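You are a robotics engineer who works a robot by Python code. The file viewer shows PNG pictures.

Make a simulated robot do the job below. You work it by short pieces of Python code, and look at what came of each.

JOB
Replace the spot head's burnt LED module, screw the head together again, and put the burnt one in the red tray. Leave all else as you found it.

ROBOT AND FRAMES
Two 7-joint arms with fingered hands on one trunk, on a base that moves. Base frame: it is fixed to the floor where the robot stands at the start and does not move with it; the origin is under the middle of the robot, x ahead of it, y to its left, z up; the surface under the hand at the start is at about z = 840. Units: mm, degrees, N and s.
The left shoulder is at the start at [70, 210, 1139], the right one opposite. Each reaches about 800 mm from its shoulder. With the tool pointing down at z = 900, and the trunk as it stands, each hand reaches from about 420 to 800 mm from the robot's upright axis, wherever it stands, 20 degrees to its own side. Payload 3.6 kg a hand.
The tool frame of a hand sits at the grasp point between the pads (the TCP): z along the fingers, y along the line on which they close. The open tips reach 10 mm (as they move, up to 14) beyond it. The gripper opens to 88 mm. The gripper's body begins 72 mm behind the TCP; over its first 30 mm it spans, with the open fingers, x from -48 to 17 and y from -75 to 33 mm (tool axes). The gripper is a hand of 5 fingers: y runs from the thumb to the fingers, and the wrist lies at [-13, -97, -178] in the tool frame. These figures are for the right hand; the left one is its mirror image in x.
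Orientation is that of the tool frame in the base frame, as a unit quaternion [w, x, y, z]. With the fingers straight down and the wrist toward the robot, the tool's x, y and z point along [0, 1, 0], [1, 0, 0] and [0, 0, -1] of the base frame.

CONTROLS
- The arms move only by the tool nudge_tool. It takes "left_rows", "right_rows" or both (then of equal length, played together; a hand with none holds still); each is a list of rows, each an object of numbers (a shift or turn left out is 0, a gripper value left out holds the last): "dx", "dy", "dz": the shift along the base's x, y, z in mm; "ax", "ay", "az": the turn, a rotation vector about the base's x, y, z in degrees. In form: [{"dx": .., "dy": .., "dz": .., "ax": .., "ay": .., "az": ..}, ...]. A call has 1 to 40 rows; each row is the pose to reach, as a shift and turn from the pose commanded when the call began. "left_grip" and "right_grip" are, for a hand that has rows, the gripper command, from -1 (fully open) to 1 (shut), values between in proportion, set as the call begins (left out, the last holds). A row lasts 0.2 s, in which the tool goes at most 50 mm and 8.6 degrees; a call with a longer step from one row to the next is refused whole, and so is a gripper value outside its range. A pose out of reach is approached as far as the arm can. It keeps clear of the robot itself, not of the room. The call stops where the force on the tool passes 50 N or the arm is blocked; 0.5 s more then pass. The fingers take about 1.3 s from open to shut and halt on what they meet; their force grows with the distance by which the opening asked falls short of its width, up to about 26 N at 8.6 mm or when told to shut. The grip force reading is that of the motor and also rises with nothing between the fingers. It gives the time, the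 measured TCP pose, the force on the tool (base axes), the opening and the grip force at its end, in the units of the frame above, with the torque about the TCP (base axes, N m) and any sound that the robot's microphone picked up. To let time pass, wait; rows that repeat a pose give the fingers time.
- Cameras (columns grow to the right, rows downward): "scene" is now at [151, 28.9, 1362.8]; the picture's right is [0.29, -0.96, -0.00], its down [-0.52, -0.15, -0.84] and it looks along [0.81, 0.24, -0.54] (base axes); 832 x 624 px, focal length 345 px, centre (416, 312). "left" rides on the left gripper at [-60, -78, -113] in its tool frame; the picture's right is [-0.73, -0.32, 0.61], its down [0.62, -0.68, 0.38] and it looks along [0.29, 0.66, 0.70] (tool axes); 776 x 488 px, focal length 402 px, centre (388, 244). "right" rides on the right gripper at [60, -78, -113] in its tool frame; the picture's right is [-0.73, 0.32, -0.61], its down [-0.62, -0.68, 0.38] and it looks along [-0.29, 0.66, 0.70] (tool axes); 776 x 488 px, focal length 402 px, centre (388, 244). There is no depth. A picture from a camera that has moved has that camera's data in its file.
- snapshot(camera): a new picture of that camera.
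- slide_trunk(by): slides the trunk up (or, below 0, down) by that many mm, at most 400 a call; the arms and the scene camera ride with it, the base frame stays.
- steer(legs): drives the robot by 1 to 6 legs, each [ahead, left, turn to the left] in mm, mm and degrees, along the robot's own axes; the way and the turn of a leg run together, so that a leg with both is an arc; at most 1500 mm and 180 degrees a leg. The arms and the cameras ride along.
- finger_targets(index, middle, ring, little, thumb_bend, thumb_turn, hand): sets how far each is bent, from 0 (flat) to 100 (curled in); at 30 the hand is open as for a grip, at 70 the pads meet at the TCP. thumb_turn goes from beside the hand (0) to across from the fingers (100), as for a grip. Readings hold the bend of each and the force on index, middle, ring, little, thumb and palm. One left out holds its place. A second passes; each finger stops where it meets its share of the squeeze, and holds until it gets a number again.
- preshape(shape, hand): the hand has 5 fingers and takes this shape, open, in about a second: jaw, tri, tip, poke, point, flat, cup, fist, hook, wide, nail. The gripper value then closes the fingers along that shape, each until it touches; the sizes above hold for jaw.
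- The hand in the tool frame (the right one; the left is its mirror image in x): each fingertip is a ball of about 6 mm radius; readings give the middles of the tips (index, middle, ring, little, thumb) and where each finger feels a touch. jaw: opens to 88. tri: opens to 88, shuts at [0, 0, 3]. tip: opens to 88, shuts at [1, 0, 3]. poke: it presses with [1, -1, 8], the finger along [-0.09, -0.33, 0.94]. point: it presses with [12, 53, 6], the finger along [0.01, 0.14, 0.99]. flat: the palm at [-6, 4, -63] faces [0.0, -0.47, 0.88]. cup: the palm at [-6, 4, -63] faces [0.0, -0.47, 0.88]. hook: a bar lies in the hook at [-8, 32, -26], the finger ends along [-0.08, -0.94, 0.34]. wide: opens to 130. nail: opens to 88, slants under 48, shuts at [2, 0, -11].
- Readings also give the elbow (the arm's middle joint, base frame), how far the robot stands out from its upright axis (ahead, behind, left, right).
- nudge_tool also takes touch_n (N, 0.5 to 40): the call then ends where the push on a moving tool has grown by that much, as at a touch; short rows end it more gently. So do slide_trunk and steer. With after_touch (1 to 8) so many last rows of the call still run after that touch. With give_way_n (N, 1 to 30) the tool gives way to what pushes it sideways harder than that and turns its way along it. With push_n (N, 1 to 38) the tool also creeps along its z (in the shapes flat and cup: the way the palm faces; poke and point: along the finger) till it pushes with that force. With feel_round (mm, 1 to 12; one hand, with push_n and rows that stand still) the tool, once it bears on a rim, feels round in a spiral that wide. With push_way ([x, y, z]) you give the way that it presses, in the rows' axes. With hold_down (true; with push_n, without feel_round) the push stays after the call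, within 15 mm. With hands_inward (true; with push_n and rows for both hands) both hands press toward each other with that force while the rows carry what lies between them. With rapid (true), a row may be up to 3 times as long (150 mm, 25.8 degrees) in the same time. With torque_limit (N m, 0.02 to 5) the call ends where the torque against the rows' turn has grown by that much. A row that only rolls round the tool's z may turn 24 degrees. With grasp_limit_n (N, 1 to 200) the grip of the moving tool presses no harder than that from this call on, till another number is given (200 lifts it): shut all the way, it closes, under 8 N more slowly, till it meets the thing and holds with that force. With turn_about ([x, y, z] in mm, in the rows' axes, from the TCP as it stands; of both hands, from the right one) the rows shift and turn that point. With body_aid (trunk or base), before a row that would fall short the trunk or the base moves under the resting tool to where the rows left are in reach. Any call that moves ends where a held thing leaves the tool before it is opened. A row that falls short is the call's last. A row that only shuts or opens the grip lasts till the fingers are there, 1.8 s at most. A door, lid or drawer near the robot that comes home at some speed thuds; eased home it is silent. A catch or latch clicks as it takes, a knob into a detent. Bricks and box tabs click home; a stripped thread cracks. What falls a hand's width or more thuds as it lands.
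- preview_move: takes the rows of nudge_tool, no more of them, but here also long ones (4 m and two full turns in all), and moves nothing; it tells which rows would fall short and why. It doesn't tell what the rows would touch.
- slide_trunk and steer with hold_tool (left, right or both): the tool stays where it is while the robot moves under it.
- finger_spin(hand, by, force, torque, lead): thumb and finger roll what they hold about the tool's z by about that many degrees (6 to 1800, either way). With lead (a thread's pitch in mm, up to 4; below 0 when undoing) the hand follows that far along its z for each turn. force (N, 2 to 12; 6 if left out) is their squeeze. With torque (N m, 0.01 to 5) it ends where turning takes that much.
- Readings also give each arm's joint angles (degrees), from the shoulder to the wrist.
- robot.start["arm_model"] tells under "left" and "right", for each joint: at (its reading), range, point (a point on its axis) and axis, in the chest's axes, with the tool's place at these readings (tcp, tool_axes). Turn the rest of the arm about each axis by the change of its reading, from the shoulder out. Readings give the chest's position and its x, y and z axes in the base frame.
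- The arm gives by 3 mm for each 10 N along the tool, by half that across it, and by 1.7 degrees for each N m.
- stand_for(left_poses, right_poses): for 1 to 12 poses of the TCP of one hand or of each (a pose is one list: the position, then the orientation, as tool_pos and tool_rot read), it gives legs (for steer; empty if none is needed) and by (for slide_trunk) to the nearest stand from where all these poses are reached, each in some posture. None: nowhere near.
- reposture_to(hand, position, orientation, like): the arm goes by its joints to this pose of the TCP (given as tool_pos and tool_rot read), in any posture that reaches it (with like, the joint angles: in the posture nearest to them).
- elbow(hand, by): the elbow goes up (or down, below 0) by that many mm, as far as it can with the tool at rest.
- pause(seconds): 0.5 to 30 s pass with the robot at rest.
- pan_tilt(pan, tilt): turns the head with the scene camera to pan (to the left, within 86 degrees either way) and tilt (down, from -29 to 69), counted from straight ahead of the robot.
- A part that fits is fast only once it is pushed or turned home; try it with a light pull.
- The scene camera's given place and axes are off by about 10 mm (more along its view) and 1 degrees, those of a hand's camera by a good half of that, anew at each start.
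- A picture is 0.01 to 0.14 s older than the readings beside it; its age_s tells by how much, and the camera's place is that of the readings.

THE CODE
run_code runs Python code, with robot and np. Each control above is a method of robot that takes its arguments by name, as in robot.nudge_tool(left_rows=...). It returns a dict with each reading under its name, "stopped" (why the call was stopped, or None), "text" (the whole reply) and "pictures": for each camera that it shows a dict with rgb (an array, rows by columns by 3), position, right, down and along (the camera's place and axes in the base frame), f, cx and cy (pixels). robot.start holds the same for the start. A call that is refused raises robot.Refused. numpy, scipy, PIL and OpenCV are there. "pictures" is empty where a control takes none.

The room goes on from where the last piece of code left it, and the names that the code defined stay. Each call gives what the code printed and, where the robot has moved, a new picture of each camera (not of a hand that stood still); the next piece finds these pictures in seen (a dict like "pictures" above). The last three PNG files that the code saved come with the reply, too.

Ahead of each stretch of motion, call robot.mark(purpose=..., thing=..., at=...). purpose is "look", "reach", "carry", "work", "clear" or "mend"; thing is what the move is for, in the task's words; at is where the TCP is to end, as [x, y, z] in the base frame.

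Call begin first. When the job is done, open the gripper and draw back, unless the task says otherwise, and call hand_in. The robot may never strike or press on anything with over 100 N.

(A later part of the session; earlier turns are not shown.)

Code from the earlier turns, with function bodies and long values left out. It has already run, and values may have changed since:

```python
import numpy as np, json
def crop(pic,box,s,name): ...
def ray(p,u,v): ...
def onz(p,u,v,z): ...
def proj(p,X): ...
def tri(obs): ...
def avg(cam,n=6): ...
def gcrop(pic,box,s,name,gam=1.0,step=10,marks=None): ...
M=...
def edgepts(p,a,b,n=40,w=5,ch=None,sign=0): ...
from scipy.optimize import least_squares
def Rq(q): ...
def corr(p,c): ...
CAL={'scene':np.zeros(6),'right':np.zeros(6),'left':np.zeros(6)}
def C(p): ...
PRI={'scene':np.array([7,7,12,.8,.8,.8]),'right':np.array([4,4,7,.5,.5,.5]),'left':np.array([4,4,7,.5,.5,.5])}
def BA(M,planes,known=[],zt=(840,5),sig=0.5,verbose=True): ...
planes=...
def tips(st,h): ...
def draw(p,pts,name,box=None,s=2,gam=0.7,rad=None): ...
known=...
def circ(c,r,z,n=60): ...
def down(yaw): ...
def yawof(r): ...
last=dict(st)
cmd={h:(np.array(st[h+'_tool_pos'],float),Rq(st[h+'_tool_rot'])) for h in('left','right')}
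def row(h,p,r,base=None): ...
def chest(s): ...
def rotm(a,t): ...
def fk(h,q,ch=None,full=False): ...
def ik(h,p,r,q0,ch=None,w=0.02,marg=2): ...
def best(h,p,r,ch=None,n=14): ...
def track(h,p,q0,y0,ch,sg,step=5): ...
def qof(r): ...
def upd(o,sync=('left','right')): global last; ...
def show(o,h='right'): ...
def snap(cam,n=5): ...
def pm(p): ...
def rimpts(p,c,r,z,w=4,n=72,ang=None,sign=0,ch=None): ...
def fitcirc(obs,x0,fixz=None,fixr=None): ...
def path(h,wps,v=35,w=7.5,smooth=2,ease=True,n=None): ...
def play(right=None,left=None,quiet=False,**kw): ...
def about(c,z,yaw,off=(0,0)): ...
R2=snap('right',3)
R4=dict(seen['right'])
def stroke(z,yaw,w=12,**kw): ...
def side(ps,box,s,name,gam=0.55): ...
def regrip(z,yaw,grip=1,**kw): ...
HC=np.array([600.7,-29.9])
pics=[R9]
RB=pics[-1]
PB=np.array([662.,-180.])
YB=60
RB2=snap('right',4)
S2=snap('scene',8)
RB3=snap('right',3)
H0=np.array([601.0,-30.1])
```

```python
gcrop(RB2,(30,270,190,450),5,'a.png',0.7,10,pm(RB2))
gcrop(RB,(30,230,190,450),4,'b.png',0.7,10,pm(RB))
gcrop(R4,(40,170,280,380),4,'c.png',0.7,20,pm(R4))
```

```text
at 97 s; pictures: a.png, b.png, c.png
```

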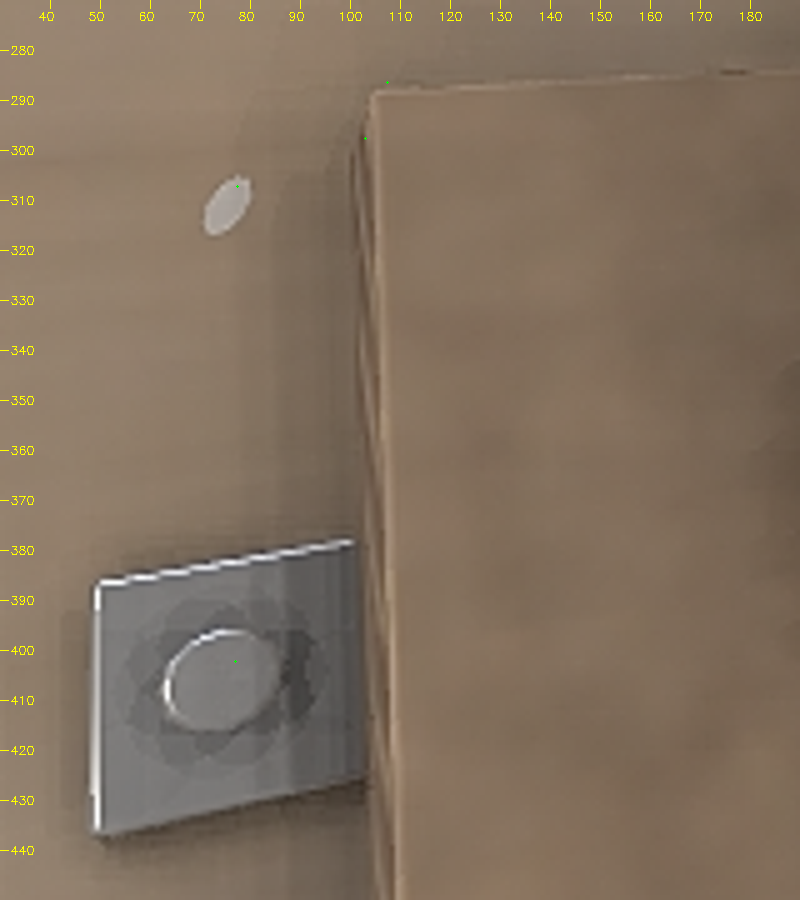

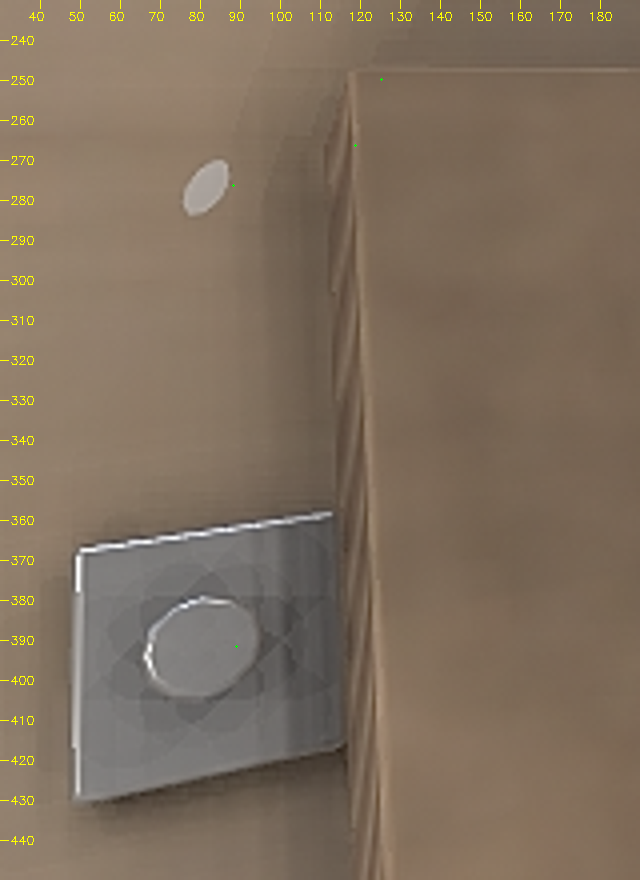

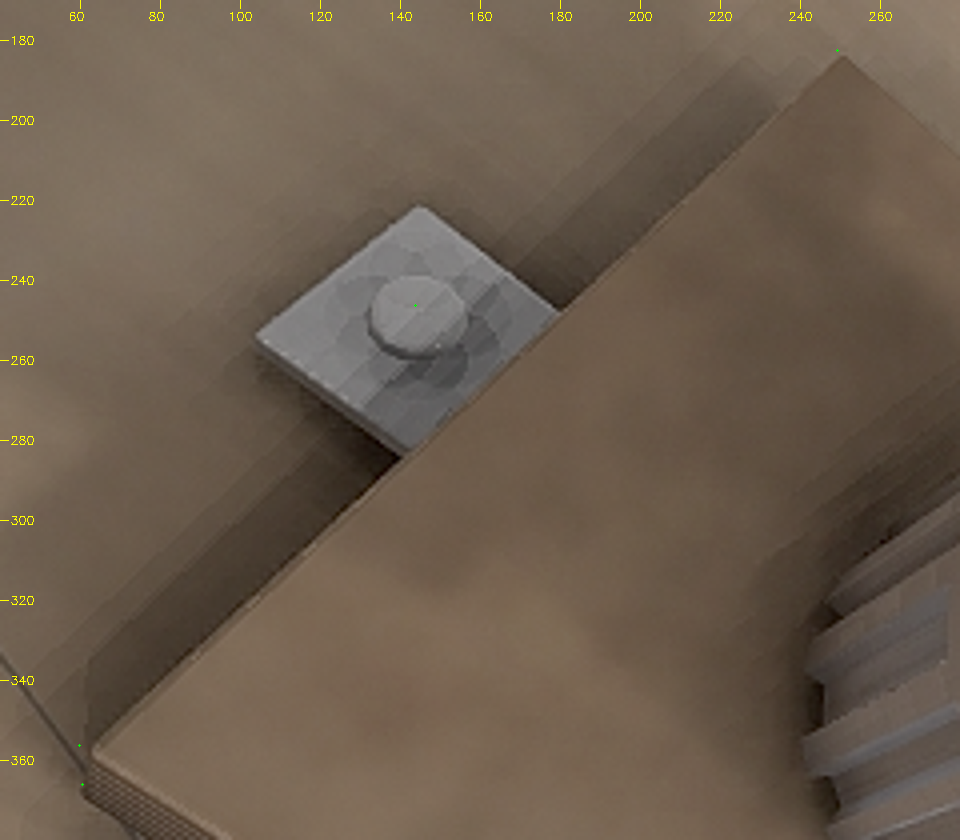

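```python
add={'brdNR':[(RB2,104.3,288.3),(RB,117.3,247.3)],'spot1':[(RB2,75.5,311),(RB,81.5,276.7),(RB3,19.8,65)],'boltR':[(RB2,74.6,405.8),(RB,80.7,391.8),(RB3,193.2,122.5)],
'brdFR':[(RB3,345,129.5)],'brdFL':[(R2,124,241.8),(R4,251,183.5)],'boltL':[(R2,85.7,390.7),(R4,144.5,248.3)],'brdNL':[(R4,62.7,357.7)]}
for k,v in add.items(): M[k]=M[k]+v
def C(p): return corr(p,CAL[p['cam']]+p.get('nu',0))
NU=np.array([.7,.7,.7,.15,.15,.15])
def BA2(M,planes,known=[],zt=(840.5,3),sig=0.4,verbose=True):
    names=list(M);cams=['scene','right','left'];pl=list(planes)
    ps=[];
    for k in names:
        for p,u,v in M[k]:
            if not any(p is q for q in ps): ps.append(p)
    idx={id(p):i for i,p in enumerate(ps)};n1=18+6*len(ps);n2=n1+3*len(names)
    X0=[tri([(C(p),u,v) for p,u,v in M[k]])[0] for k in names]
    x0=np.concatenate([np.concatenate([CAL[c] for c in cams]),np.zeros(6*len(ps)),np.ravel(X0),[np.mean([X0[names.index(k)][2] for k in planes[g]]) for g in pl]])
    def res(x):
        cal={c:x[6*i:6*i+6] for i,c in enumerate(cams)};r=[cal[c]/PRI[c] for c in cams]
        nu=x[18:n1].reshape(-1,6);r.append((nu/NU).ravel())
        cc=[corr(p,cal[p['cam']]+nu[i]) for i,p in enumerate(ps)]
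        X=x[n1:n2].reshape(-1,3);Z=x[n2:]
        for k,Xk in zip(names,X):
            for p,u,v in M[k]: r.append((proj(cc[idx[id(p)]],Xk)-[u,v])/sig)
        for g,z in zip(pl,Z):
            r.append(np.array([(X[names.index(k)][2]-z)/0.2 for k in planes[g]]))
            if g=='table': r.append(np.array([(z-zt[0])/zt[1]]))
        for p,u,v,Xk,s in known: r.append((proj(corr(p,cal[p['cam']]),Xk)-[u,v])/(s*1.5))
        return np.concatenate(r)
    s=least_squares(res,x0,loss='soft_l1',f_scale=2,max_nfev=25)
    for i,c in enumerate(cams): CAL[c]=s.x[6*i:6*i+6]
    for i,p in enumerate(ps): p['nu']=s.x[18+6*i:24+6*i];print(p['cam'],np.round(p['nu'],2).tolist())
    X=dict(zip(names,s.x[n1:n2].reshape(-1,3)))
    print('cost',s.cost,{c:np.round(CAL[c],2).tolist() for c in cams},dict(zip(pl,np.round(s.x[n2:],1))))
    if verbose:
        for k in names: print(k,X[k],np.round(np.abs([proj(C(p),X[k])-[u,v] for p,u,v in M[k]]).max(),1))
    return X
X=BA2(M,planes,known)
cen=np.mean([X[k] for k in planes['board']],0);print(cen,(X['boltL']+X['boltR'])/2)
draw(RB2,np.vstack([circ(cen,22,948),circ(cen,22,922.5),circ(cen,28,906),circ(cen,24.5,914.5),circ(cen,24.5,906)]),'b.png',(190,280,340,430),7,0.6);
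```

```text
scene [0.16, 0.23, 0.02, -0.02, -0.0, 0.05]
right [0.05, 0.26, -0.28, -0.02, 0.02, -0.04]
scene [-0.07, -0.12, 0.08, 0.03, 0.0, -0.01]
right [0.08, 0.21, 0.05, -0.03, 0.0, -0.06]
right [0.45, 0.29, 0.58, -0.09, 0.05, 0.07]
right [-0.32, -0.49, -0.13, 0.05, -0.06, 0.12]
right [0.5, 0.53, 0.31, -0.05, 0.07, -0.07]
left [-0.05, -0.21, 0.19, 0.01, 0.01, -0.0]
right [0.32, 0.16, -0.1, -0.02, 0.03, -0.03]
right [-0.32, -0.14, -0.36, 0.01, -0.03, 0.04]
left [-0.05, 0.14, -0.17, -0.03, -0.01, 0.02]
cost 26.18485491967605 {'scene': [5.4, 13.05, 8.84, -0.07, -0.27, -0.2], 'right': [0.37, 3.97, 3.59, -0.49, -0.21, 0.16], 'left': [-1.76, -8.33, 4.49, -0.13, 0.11, 0.17]} {'table': np.float64(840.6), 'board': np.float64(863.4), 'blk': np.float64(852.4), 'bolt': np.float64(846.2)}
mod [ 557.1 -248.3  868.5] 0.1
hole [ 553.3 -308.   852.4] 0.1
blkFL [ 586.5 -220.7  852.4] 0.1
blkNL [ 531.2 -216.9  852.4] 0.3
blkNR [ 523.9 -336.   852.4] 0.2
blkFR [ 578.8 -339.5  852.4] 0.2
brdFR [ 651.  -104.1  863.5] 0.4
brdNR [542.2 -97.4 863.5] 0.5
brdNRb [542.4 -96.8 840.7] 0.6
spot1 [ 546.3 -108.6  840.5] 0.2
boltR [ 595.7 -112.8  846.2] 0.3
boltL [606.3  50.5 846.2] 0.5
brdFL [659.5  34.8 863.5] 0.4
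brdNL [550.8  41.6 863.4] 0.2
brdNLb [551.4  40.8 840.7] 0.5
spot2 [958.3 220.5 840.6] 0.3
spot3 [902.2  -3.1 840.6] 0.1
spot4 [ 651.2 -314.   840.7] 0.3
spot5 [ 615.7 -403.7  840.6] 0.2
spot6 [559.6 242.5 840.7] 0.3
spot7 [614.8 255.5 840.6] 0.2
spot8 [635.7 285.7 840.6] 0.4
[600.9 -31.3 863.4] [601.  -31.2 846.2]
at 97 s; pictures: b.png
```

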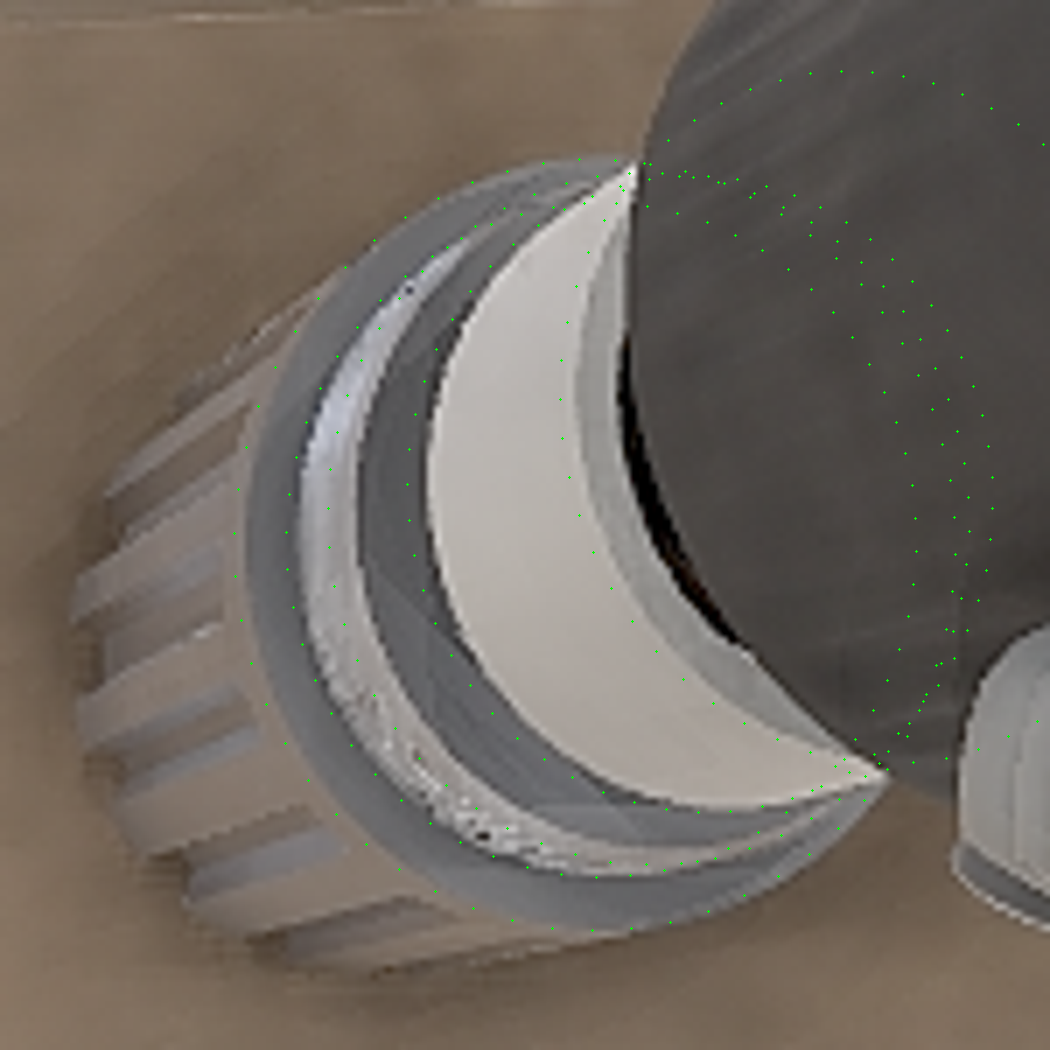

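```python
HC=np.array([601.0,-30.4]);YR=60
robot.mark(purpose='clear',thing="the spot head's bezel",at=[*PB,915])
c=cmd['right']
o=play(right=[c]*3,right_grip=-0.6)
robot.mark(purpose='reach',thing="the reflector",at=[*HC,938])
o=play(right=path('right',[([*c[0][:2],915],down(YB)),([640,-130,975],down(YR)),([*HC,980],down(YR)),([*HC,972],down(YR))],v=28))
R10=snap('right',4)
a=rimpts(R10,HC,22,949,ang=np.arange(-20,150,5),sign=-1,w=5)
print(fitcirc([(R10,a)],[*HC,22,949],fixz=949))
draw(R10,np.vstack([circ(HC,22,949),circ(HC,22,923.5),circ(HC,28,906)]),'a.png',(200,200,420,440),5,0.6);
```

```text
right t 99.4 stop None pos [663.2, -179.9, 866.0] yaw 59.7 tilt [0.1 0.2] F [-0.9, 0.5, 1.3] M [-0.01, -0.04, 0.01] w 70.3 ff [0.1, 0.0, 0.0, 0.0, 0.0, 0.1] q [103.8, 53.7, -125.3, 103.6, 108.9, -29.3, -24.8]
   target [ 663.2 -179.9  866. ] err 0.0
   >> ["right joints allow a turn about the tool's z of: [0.0, -80.0]"]
right t 102.1 stop None pos [600.3, -31.4, 971.7] yaw 60.3 tilt [-0.  -0.5] F [-0.3, -1.2, 0.8] M [-0.01, -0.01, 0.01] w 70.3 ff [0.2, 0.1, 0.0, 0.1, 0.0, 0.0] q [122.5, 35.0, -125.1, 119.5, 92.3, -30.0, 22.5]
   target [601.  -30.4 972. ] err 1.3
   >> ["right joints allow a turn about the tool's z of: [0.0, -100.0]"]
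(array([601.4, -31.2,  22.2, 949. ]), np.float64(0.11103677349019694))
at 102 s; pictures: scene, right, a.png
```

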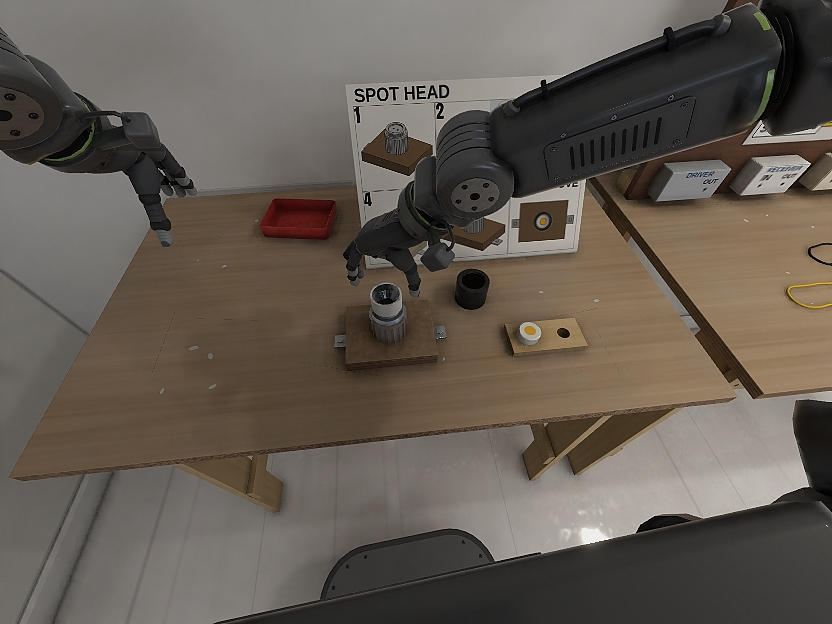

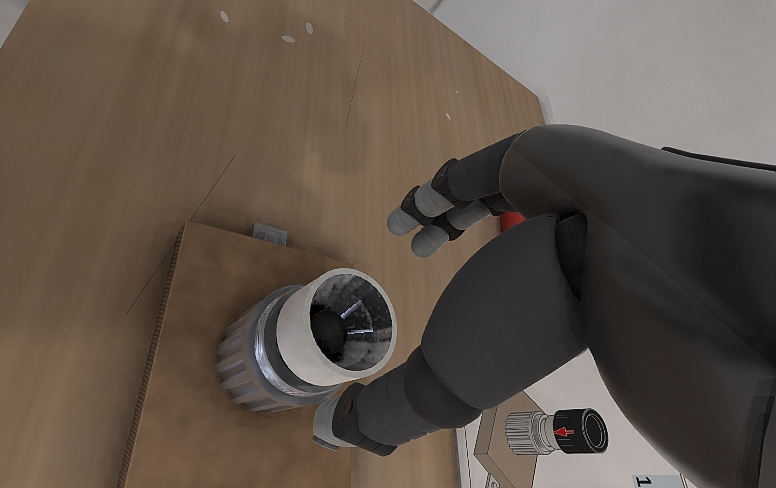

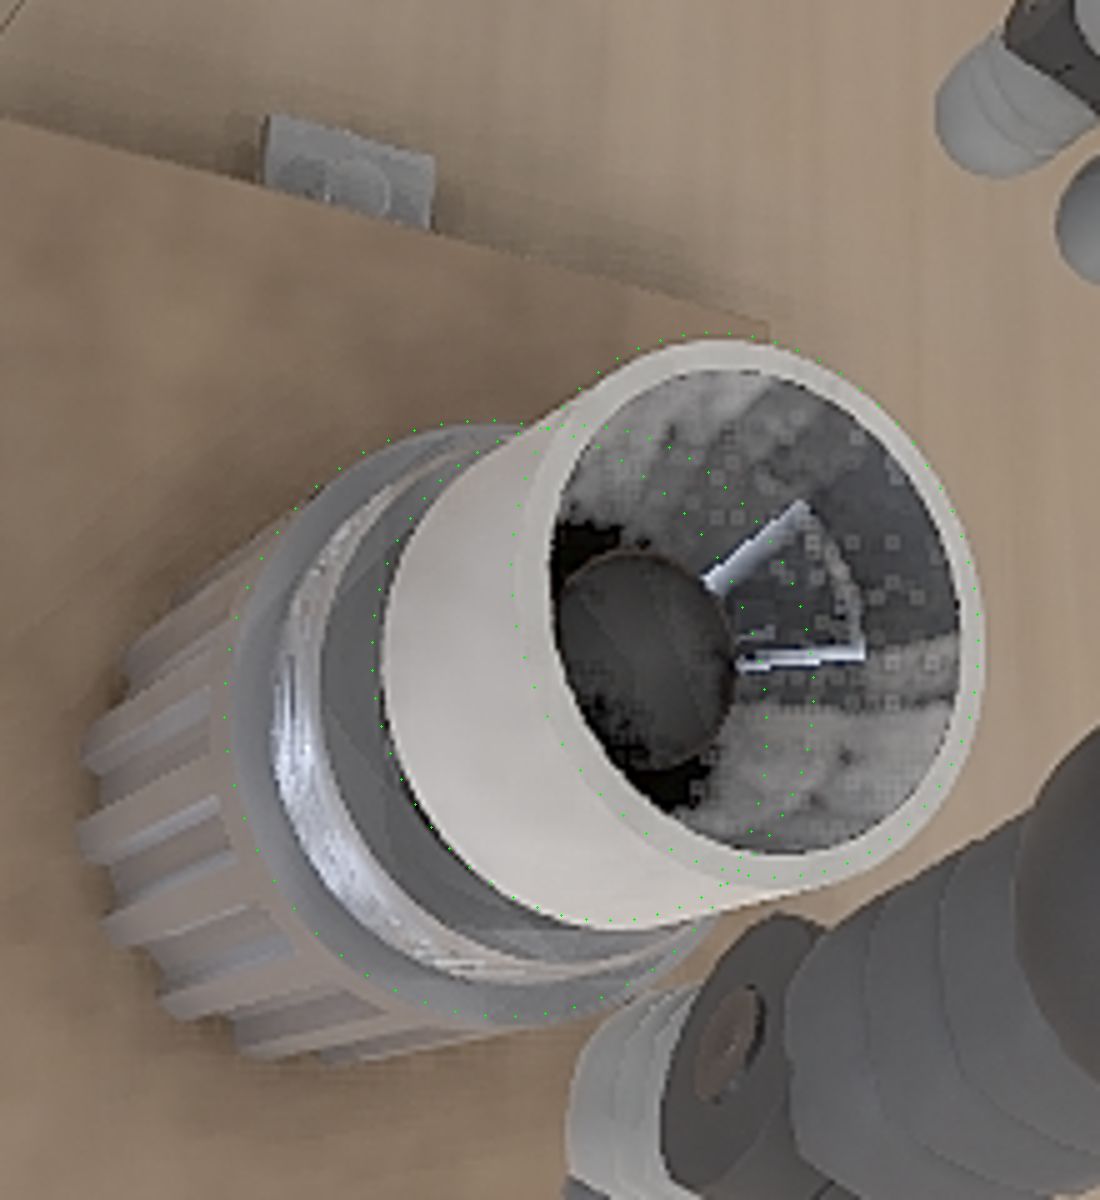

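```python
g=([601.2,-30.5,939.],down(YR))
o=play(right=path('right',[g],v=14,smooth=1),right_grip=-0.4)
o=play(right=[g]*6,right_grip=1,grasp_limit_n=10)
print(o['right_fingertips'],o['right_touch'],o.get('right_mean force'))
R11=snap('right',4);REF0=(np.array(o['right_tool_pos']),Rq(o['right_tool_rot']))
if o['right_finger forces'][4]>5:
    robot.mark(purpose='carry',thing="the reflector",at=[668,-285,858])
    o=play(right=path('right',[([601.2,-30.5,966],down(YR))],v=5,smooth=1),touch_n=8)
```

```text
right t 103.5 stop None pos [599.3, -30.0, 939.2] yaw 60.3 tilt [-0.  -0.5] F [-0.1, 0.4, 1.0] M [-0.01, -0.01, 0.05] w 64.8 ff [0.1, 0.0, 0.0, 0.0, 0.0, 0.0] q [117.3, 35.0, -125.4, 119.5, 83.1, -28.9, 27.7]
   target [601.2 -30.5 939. ] err 2.0
   >> ["right joints allow a turn about the tool's z of: [160.0, 0.0]"]
right t 106.8 stop None pos [599.4, -30.5, 939.0] yaw 60.2 tilt [-0.1 -0.4] F [0.4, 0.2, 1.0] M [-0.01, 0.0, 0.01] w 36.5 ff [4.6, 4.7, 0.0, 0.1, 8.9, 0.0] q [117.3, 35.1, -125.4, 119.6, 83.1, -28.9, 27.7]
   target [601.2 -30.5 939. ] err 1.8
   >> ["right joints allow a turn about the tool's z of: [160.0, 0.0]"]
[[7.9, 25.8, 2.8], [-6.3, 25.0, 4.3], [-20.2, -4.9, -53.5], [-31.3, -4.8, -59.0], [-0.3, -25.0, 2.2]] [[7.0, 20.3, 3.8], [-6.5, 21.1, 4.2], None, None, [1.0, -21.6, 1.8]] [0.36, 0.28, -0.09]
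right t 108.7 stop None pos [600.6, -31.5, 965.9] yaw 60.5 tilt [ 0.  -0.4] F [0.2, -0.2, -0.3] M [0.02, -0.01, -0.02] w 36.3 ff [4.7, 4.5, 0.0, 0.0, 9.2, 0.1] q [119.9, 36.2, -123.0, 119.7, 89.7, -31.6, 23.5]
   target [601.2 -30.5 966. ] err 1.2
   >> ["right joints allow a turn about the tool's z of: [150.0, -100.0]"]
at 109 s; pictures: scene, right
```

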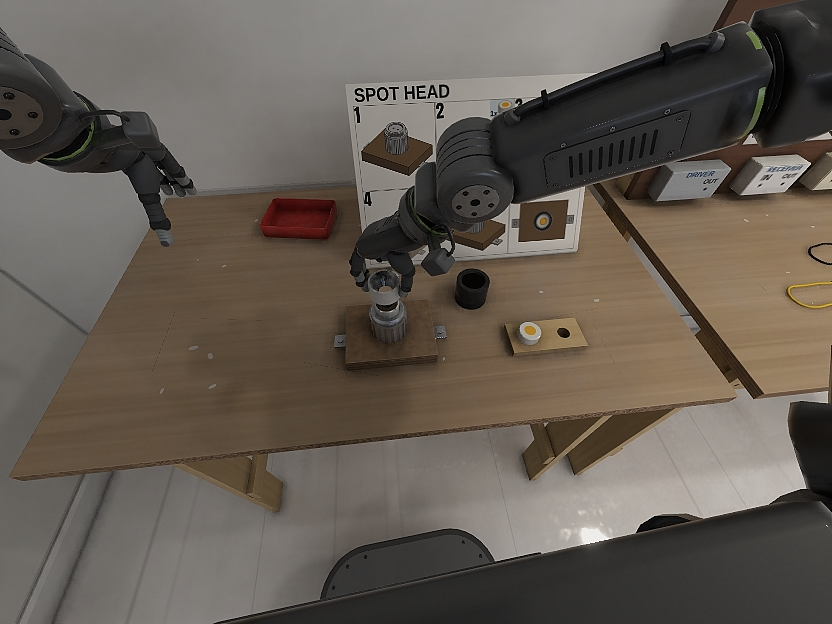

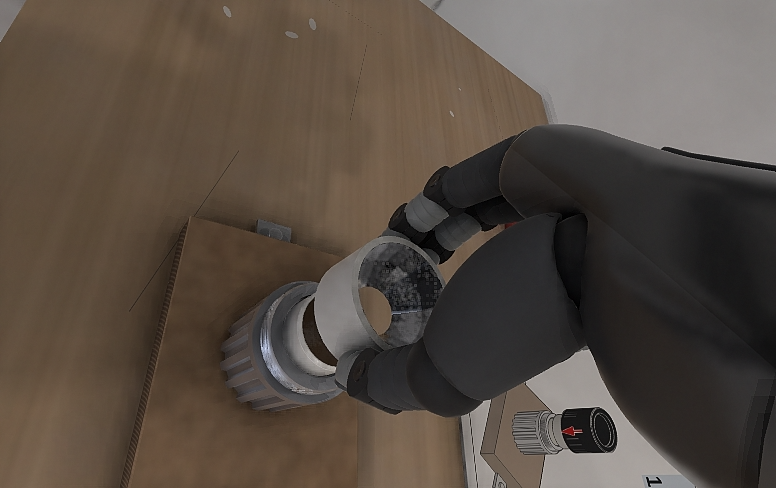

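```python
R12=snap('right',4)
PR=np.array([665.,-290.])
print(robot.preview_move(right_rows=[row('right',[*PR,950],down(YR)),row('right',[*PR,852],down(YR))])['text'])
o=play(right=path('right',[([625,-120,975],down(YR)),([660,-270,955],down(YR)),([*PR,910],down(YR)),([*PR,862],down(YR))],v=32))
if o['stopped'] is None: o=play(right=path('right',[([*PR,850],down(YR))],v=1.5,ease=False),touch_n=2.5)
```

```text
every row is in reach
right fingertips at the last pose, as now bent (base frame): [[670.0, -265.0, 849.0], [683.0, -272.0, 848.0], [681.0, -304.0, 906.0], [689.0, -310.0, 911.0], [652.0, -312.0, 850.0]]
right t 112.6 stop None pos [663.0, -290.7, 862.3] yaw 60.3 tilt [-0.1 -0.4] F [-0.2, -0.6, 0.2] M [0.0, 0.03, 0.0] w 36.3 ff [4.8, 4.6, 0.0, 0.0, 9.0, 0.0] q [99.8, 65.7, -119.9, 94.8, 122.0, -40.5, -50.8]
   target [ 665. -290.  862.] err 2.1
   >> ["right joints allow a turn about the tool's z of: [20.0, -60.0]"]
right t 115.0 stop stopped in row 8 (right hand): the force on the tool changed by as much as was asked; the commanded pose now lies on the row's line, as far along as the tool got pos [664.4, -291.3, 852.2] yaw 60.3 tilt [-0.1 -0.4] F [-0.4, 0.5, 1.2] M [0.0, 0.0, -0.02] w 36.3 ff [4.7, 4.8, 0.1, 0.0, 9.1, 0.0] q [98.0, 65.3, -119.4, 94.1, 122.3, -39.6, -51.8]
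   target [ 665. -290.  850.] err 2.6
   >> ["right joints allow a turn about the tool's z of: [20.0, -60.0]", "stopped in row 8 (right hand): the force on the tool changed by as much as was asked; the commanded pose now lies on the row's line, as far along as the tool got"]
at 115 s; pictures: scene, right
```

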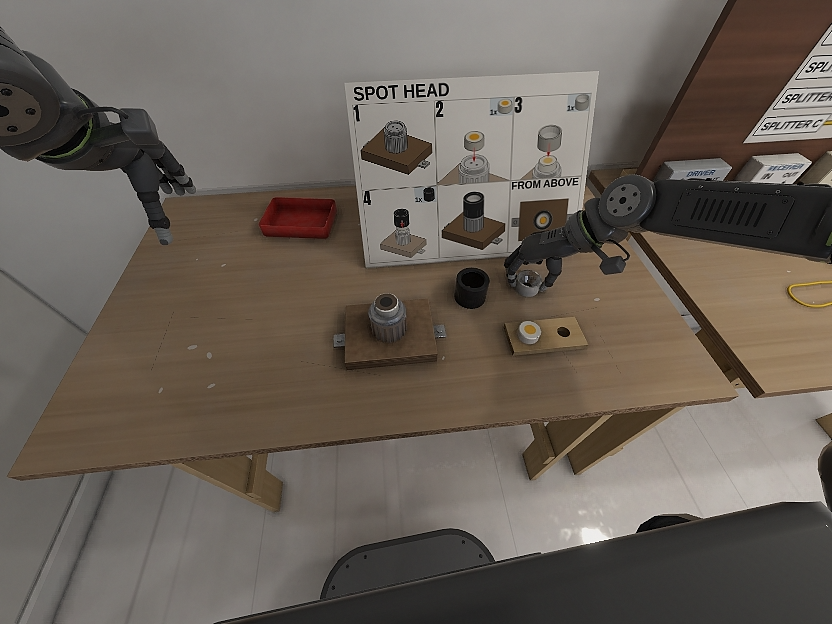

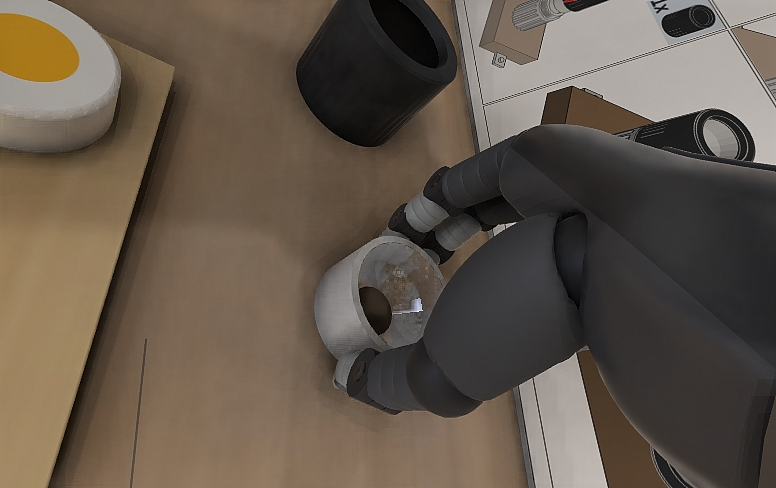

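```python
REF1=(np.array(last['right_tool_pos']),Rq(last['right_tool_rot']))
R13=snap('right',3)
c=cmd['right']
robot.mark(purpose='clear',thing="the reflector",at=[*PR,890])
o=play(right=[c]*3,right_grip=-0.35)
NM=X['mod'][:2].copy()
robot.mark(purpose='reach',thing="the new LED module",at=[*NM,862])
o=play(right=path('right',[([*c[0][:2],895],down(YR)),([610,-270,912],down(55)),([*NM,905],down(45))],v=25))
R14=snap('right',5);S3=snap('scene',8)
draw(R14,np.vstack([circ(NM,17.5,868.5),circ(NM,17.5,852.5),circ(NM,9,868.5)]),'a.png',(200,260,400,460),5,0.8)
draw(S3,np.vstack([circ(HC,17.5,930),circ(HC,17.5,914),circ(HC,28,906)]),'b.png',(360,280,420,350),12,0.7)
draw(R12,np.vstack([circ(HC,17.5,930),circ(HC,17.5,914),circ(HC,28,906)]),'c.png',(210,270,360,420),7,0.6);
```

```text
right t 116.6 stop None pos [664.3, -291.4, 852.0] yaw 60.3 tilt [-0.1 -0.4] F [0.5, 0.5, 0.4] M [0.0, 0.03, -0.01] w 60.8 ff [0.0, 0.1, 0.0, 0.0, 0.0, 0.1] q [98.0, 65.3, -119.5, 94.1, 122.3, -39.6, -51.8]
   target [ 664.4 -291.3  852.2] err 0.2
   >> ["right joints allow a turn about the tool's z of: [20.0, -60.0]"]
right t 118.9 stop None pos [557.1, -245.6, 903.9] yaw 45.0 tilt [0.  0.4] F [-0.5, 0.3, 0.6] M [0.0, 0.01, 0.03] w 60.8 ff [0.0, 0.0, 0.0, 0.1, 0.0, 0.0] q [109.5, 84.2, -121.7, 130.9, 81.9, -42.2, 2.5]
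   target [ 557.1 -248.3  905. ] err 2.9
   >> ["right joints allow a turn about the tool's z of: [140.0, -120.0]"]
at 119 s; pictures: scene, right, a.png, b.png, c.png
```

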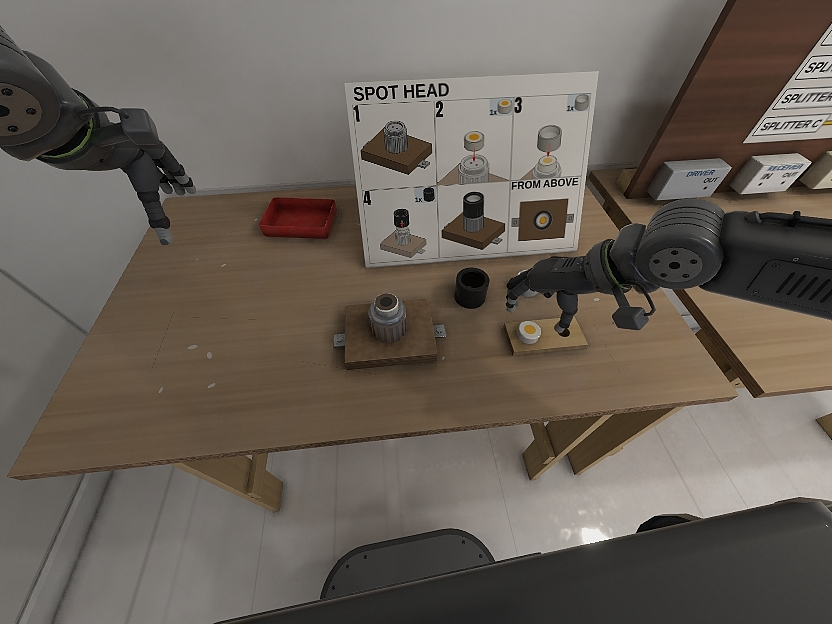

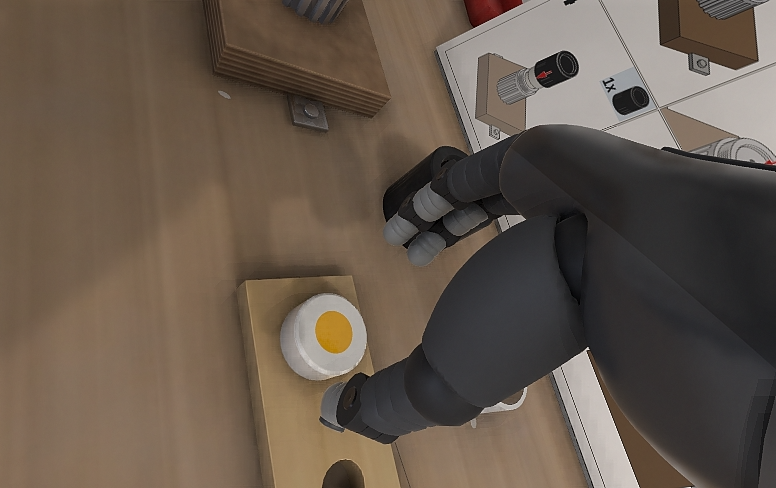

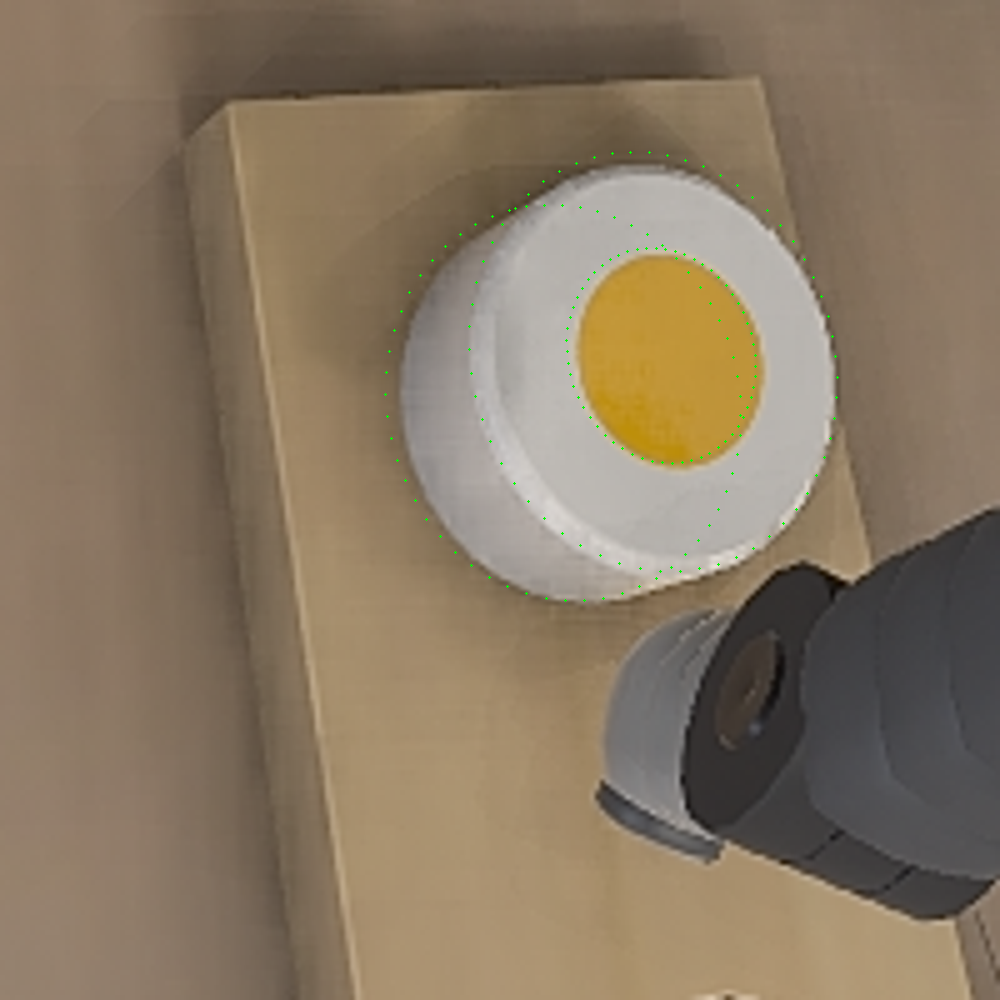

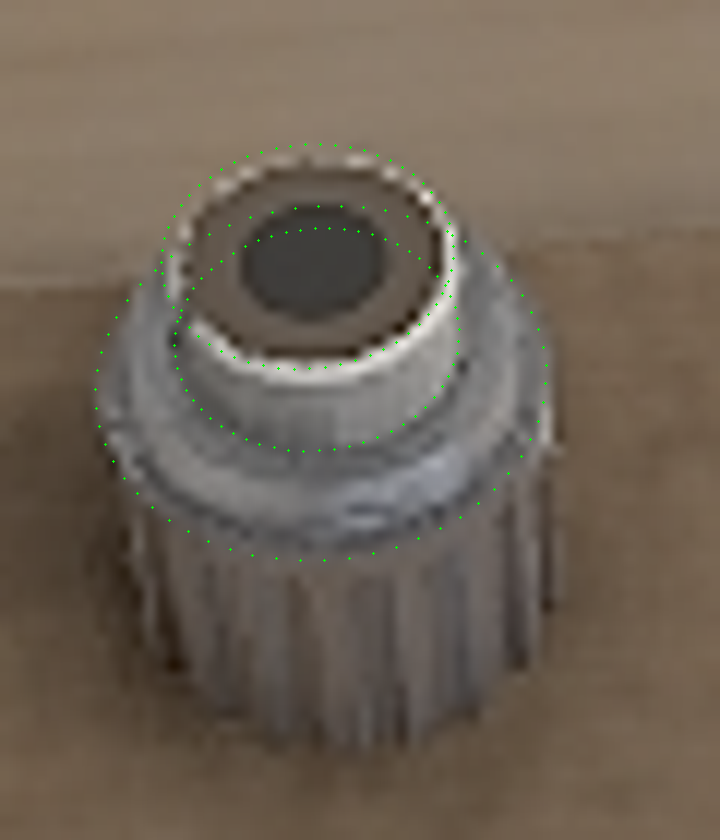

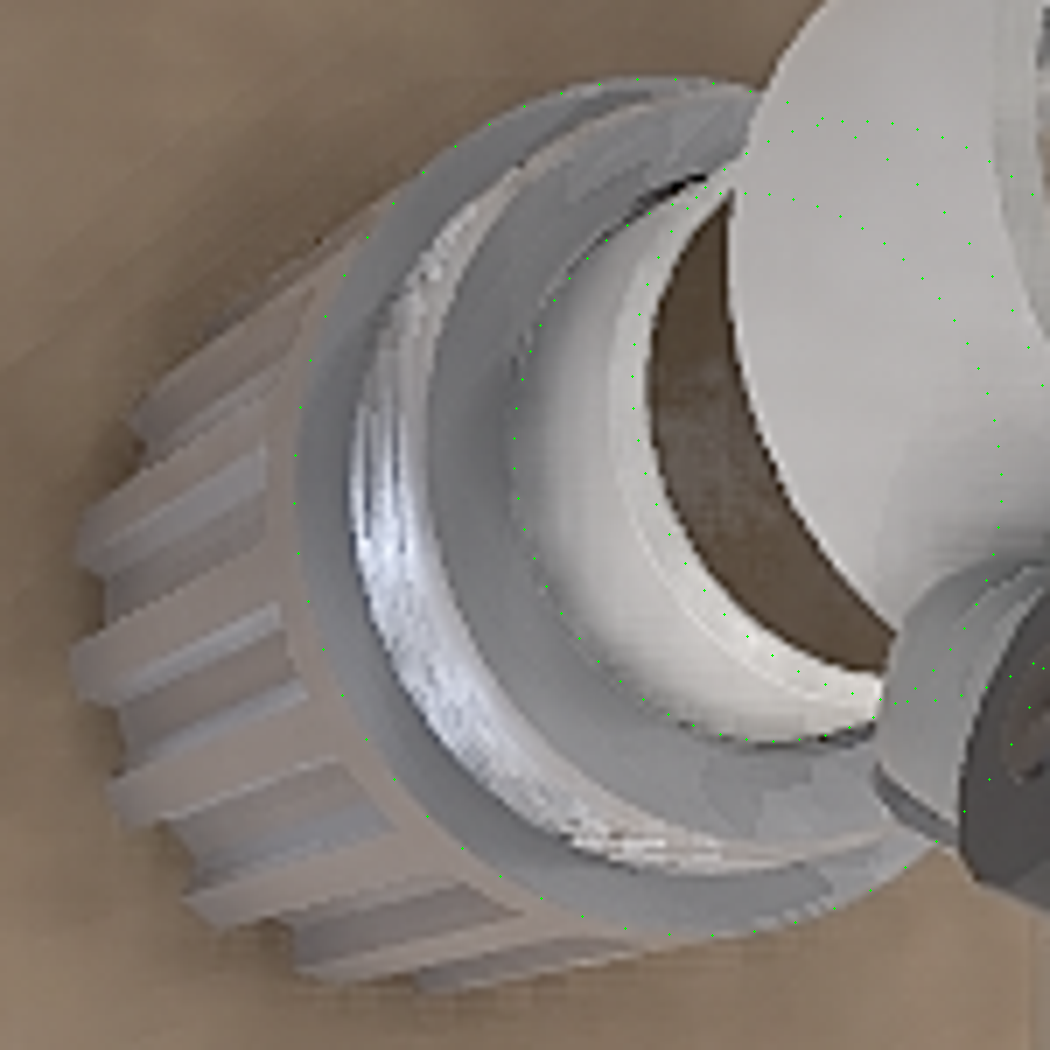

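```python
YL=-50
cmd['left']=(np.array(last['left_tool_pos']),Rq(last['left_tool_rot']))
print(robot.preview_move(left_rows=[row('left',[*HC,1000],down(YL)),row('left',[*HC,925],down(YL))])['text'])
robot.mark(purpose='reach',thing="the burnt LED module",at=[*HC,926])
o=robot.preshape(shape='tri',hand='left');upd(o,sync=('left',));print(o['left_fingertips'])
o=play(left=path('left',[([615,20,1000],down(-42)),([*HC,975],down(YL)),([*HC,958],down(YL))],v=30),left_grip=-0.3)
print(o['left_fingertips'])
L2=snap('left',5)
draw(L2,np.vstack([circ(HC,17,929),circ(HC,17,914.5),circ(HC,28,906)]),'a.png',(380,240,580,440),5,0.7);
```

```text
every row is in reach
left fingertips at the last pose, as now bent (base frame): [[628.0, -70.0, 923.0], [639.0, -62.0, 922.0], [650.0, -53.0, 925.0], [659.0, -43.0, 941.0], [568.0, 9.0, 924.0]]
[[-7.3, 49.3, 2.5], [8.0, 49.4, 2.4], [21.0, -7.1, -44.0], [31.1, -7.0, -47.4], [0.3, -50.2, 1.0]]
left t 123.4 stop None pos [600.8, -29.3, 958.0] yaw -49.8 tilt [0.3 0.1] F [-0.7, 0.0, 0.0] M [-0.01, 0.0, -0.02] w 57.6 ff [0.0, 0.1, 0.1, 0.1, 0.0, 0.1] q [97.1, 30.6, -96.7, 117.6, 67.9, -56.3, 45.8]
   target [601.  -30.4 958. ] err 1.1
   >> ["left joints allow a turn about the tool's z of: [110.0, -120.0]"]
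[[-7.5, 34.5, 2.4], [6.5, 35.3, 2.8], [21.4, -6.5, -46.2], [30.2, -7.6, -52.4], [-0.3, -34.7, 2.9]]
at 123 s; pictures: scene, left, a.png
```

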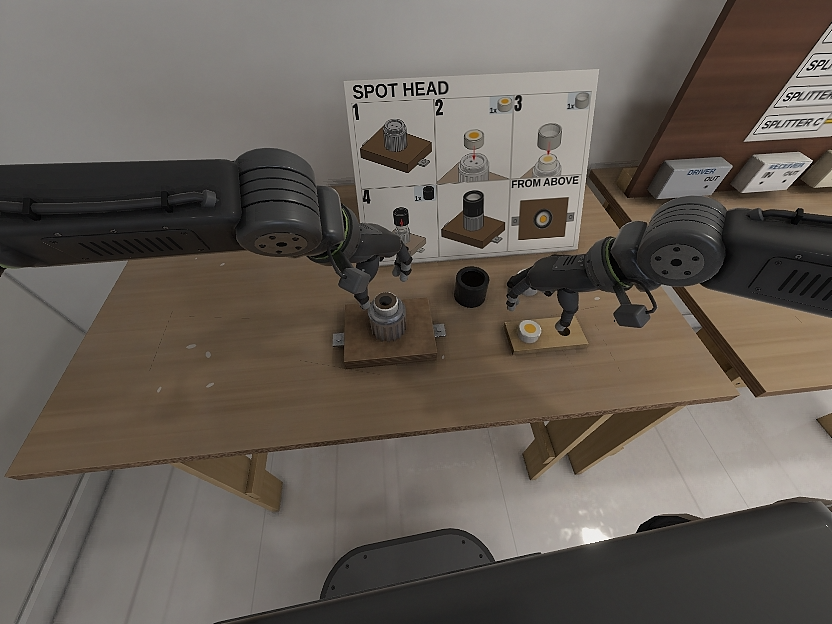

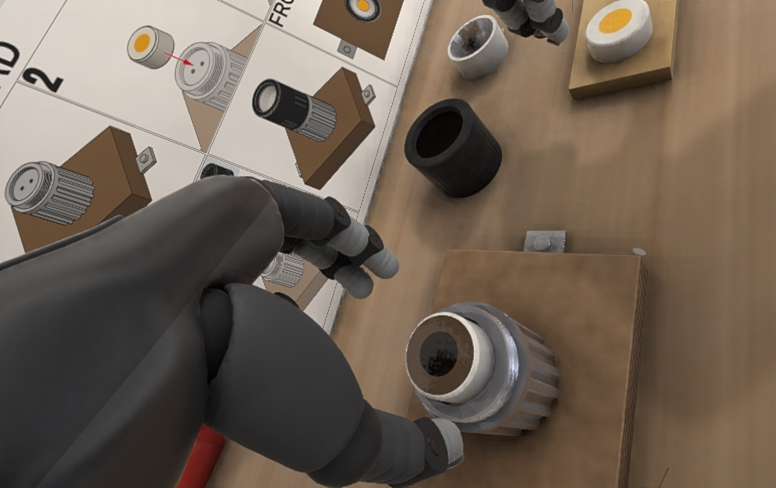

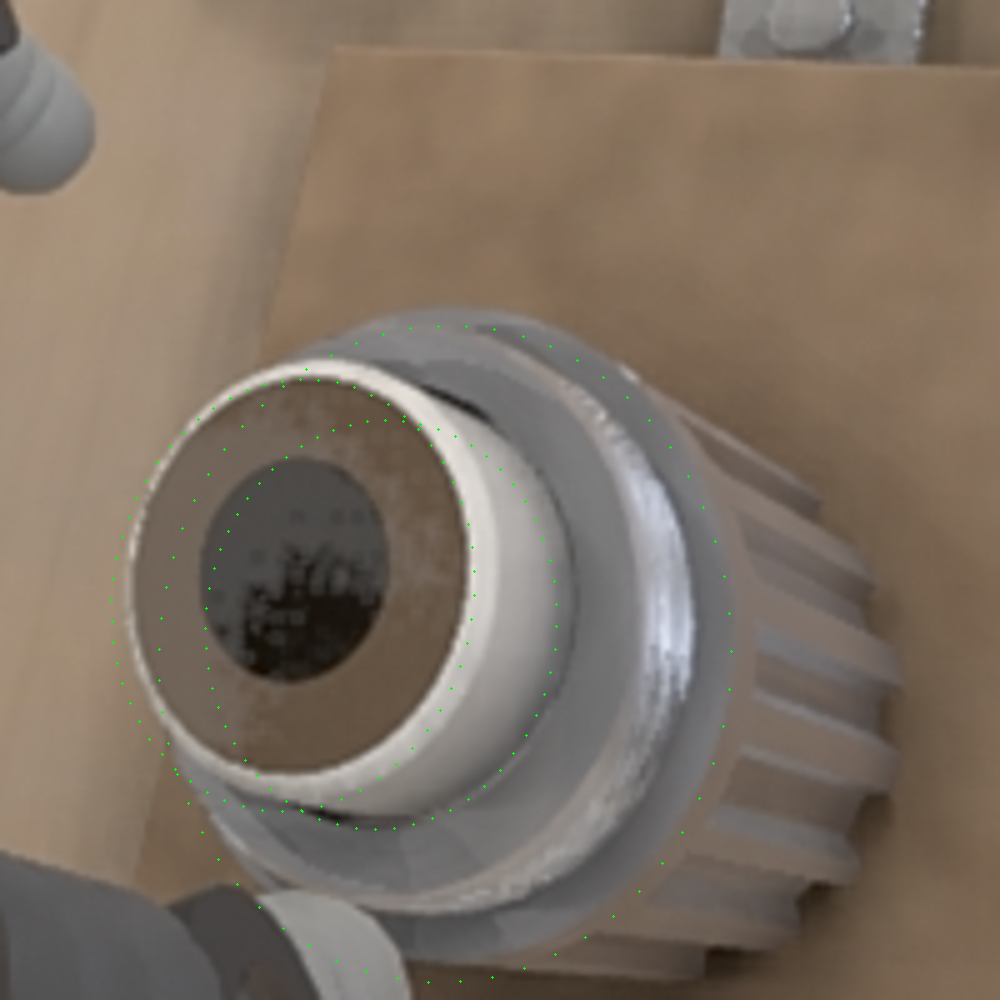

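```python
g=([600.7,-31.0,925.5],down(YL))
o=play(left=path('left',[g],v=12,smooth=1))
o=play(left=[g]*6,left_grip=1)
print(o['left_fingertips'],o['left_touch'],o.get('left_mean force'))
L3=snap('left',3)
```

```text
left t 124.7 stop None pos [599.7, -29.4, 926.7] yaw -49.8 tilt [0.2 0.2] F [-0.1, 0.1, -0.4] M [-0.01, -0.03, 0.03] w 57.6 ff [0.0, 0.1, 0.1, 0.0, 0.1, 0.0] q [93.1, 30.3, -98.7, 117.5, 62.2, -54.8, 47.5]
   target [600.7 -31.  925.5] err 2.2
   >> ["left joints allow a turn about the tool's z of: [110.0, -120.0]"]
left t 127.0 stop None pos [599.5, -29.4, 927.2] yaw -49.8 tilt [0.4 0. ] F [-0.9, -0.6, 1.2] M [-0.07, -0.04, 0.06] w 27.9 ff [12.3, 10.8, 0.0, 0.0, 23.2, 0.1] q [93.1, 30.4, -98.6, 117.6, 62.1, -54.8, 47.7]
   target [600.7 -31.  925.5] err 2.6
   >> ["left joints allow a turn about the tool's z of: [110.0, -120.0]"]
[[-6.4, 22.8, 3.1], [7.4, 24.8, 3.5], [21.0, -5.8, -51.8], [29.8, -7.1, -56.9], [0.1, -20.2, 3.5]] [[-6.1, 25.0, 9.8], [4.0, 23.8, 10.4], None, None, [2.8, -19.7, 7.5]] [0.16, -0.29, 1.1]
at 127 s; pictures: scene, left
```

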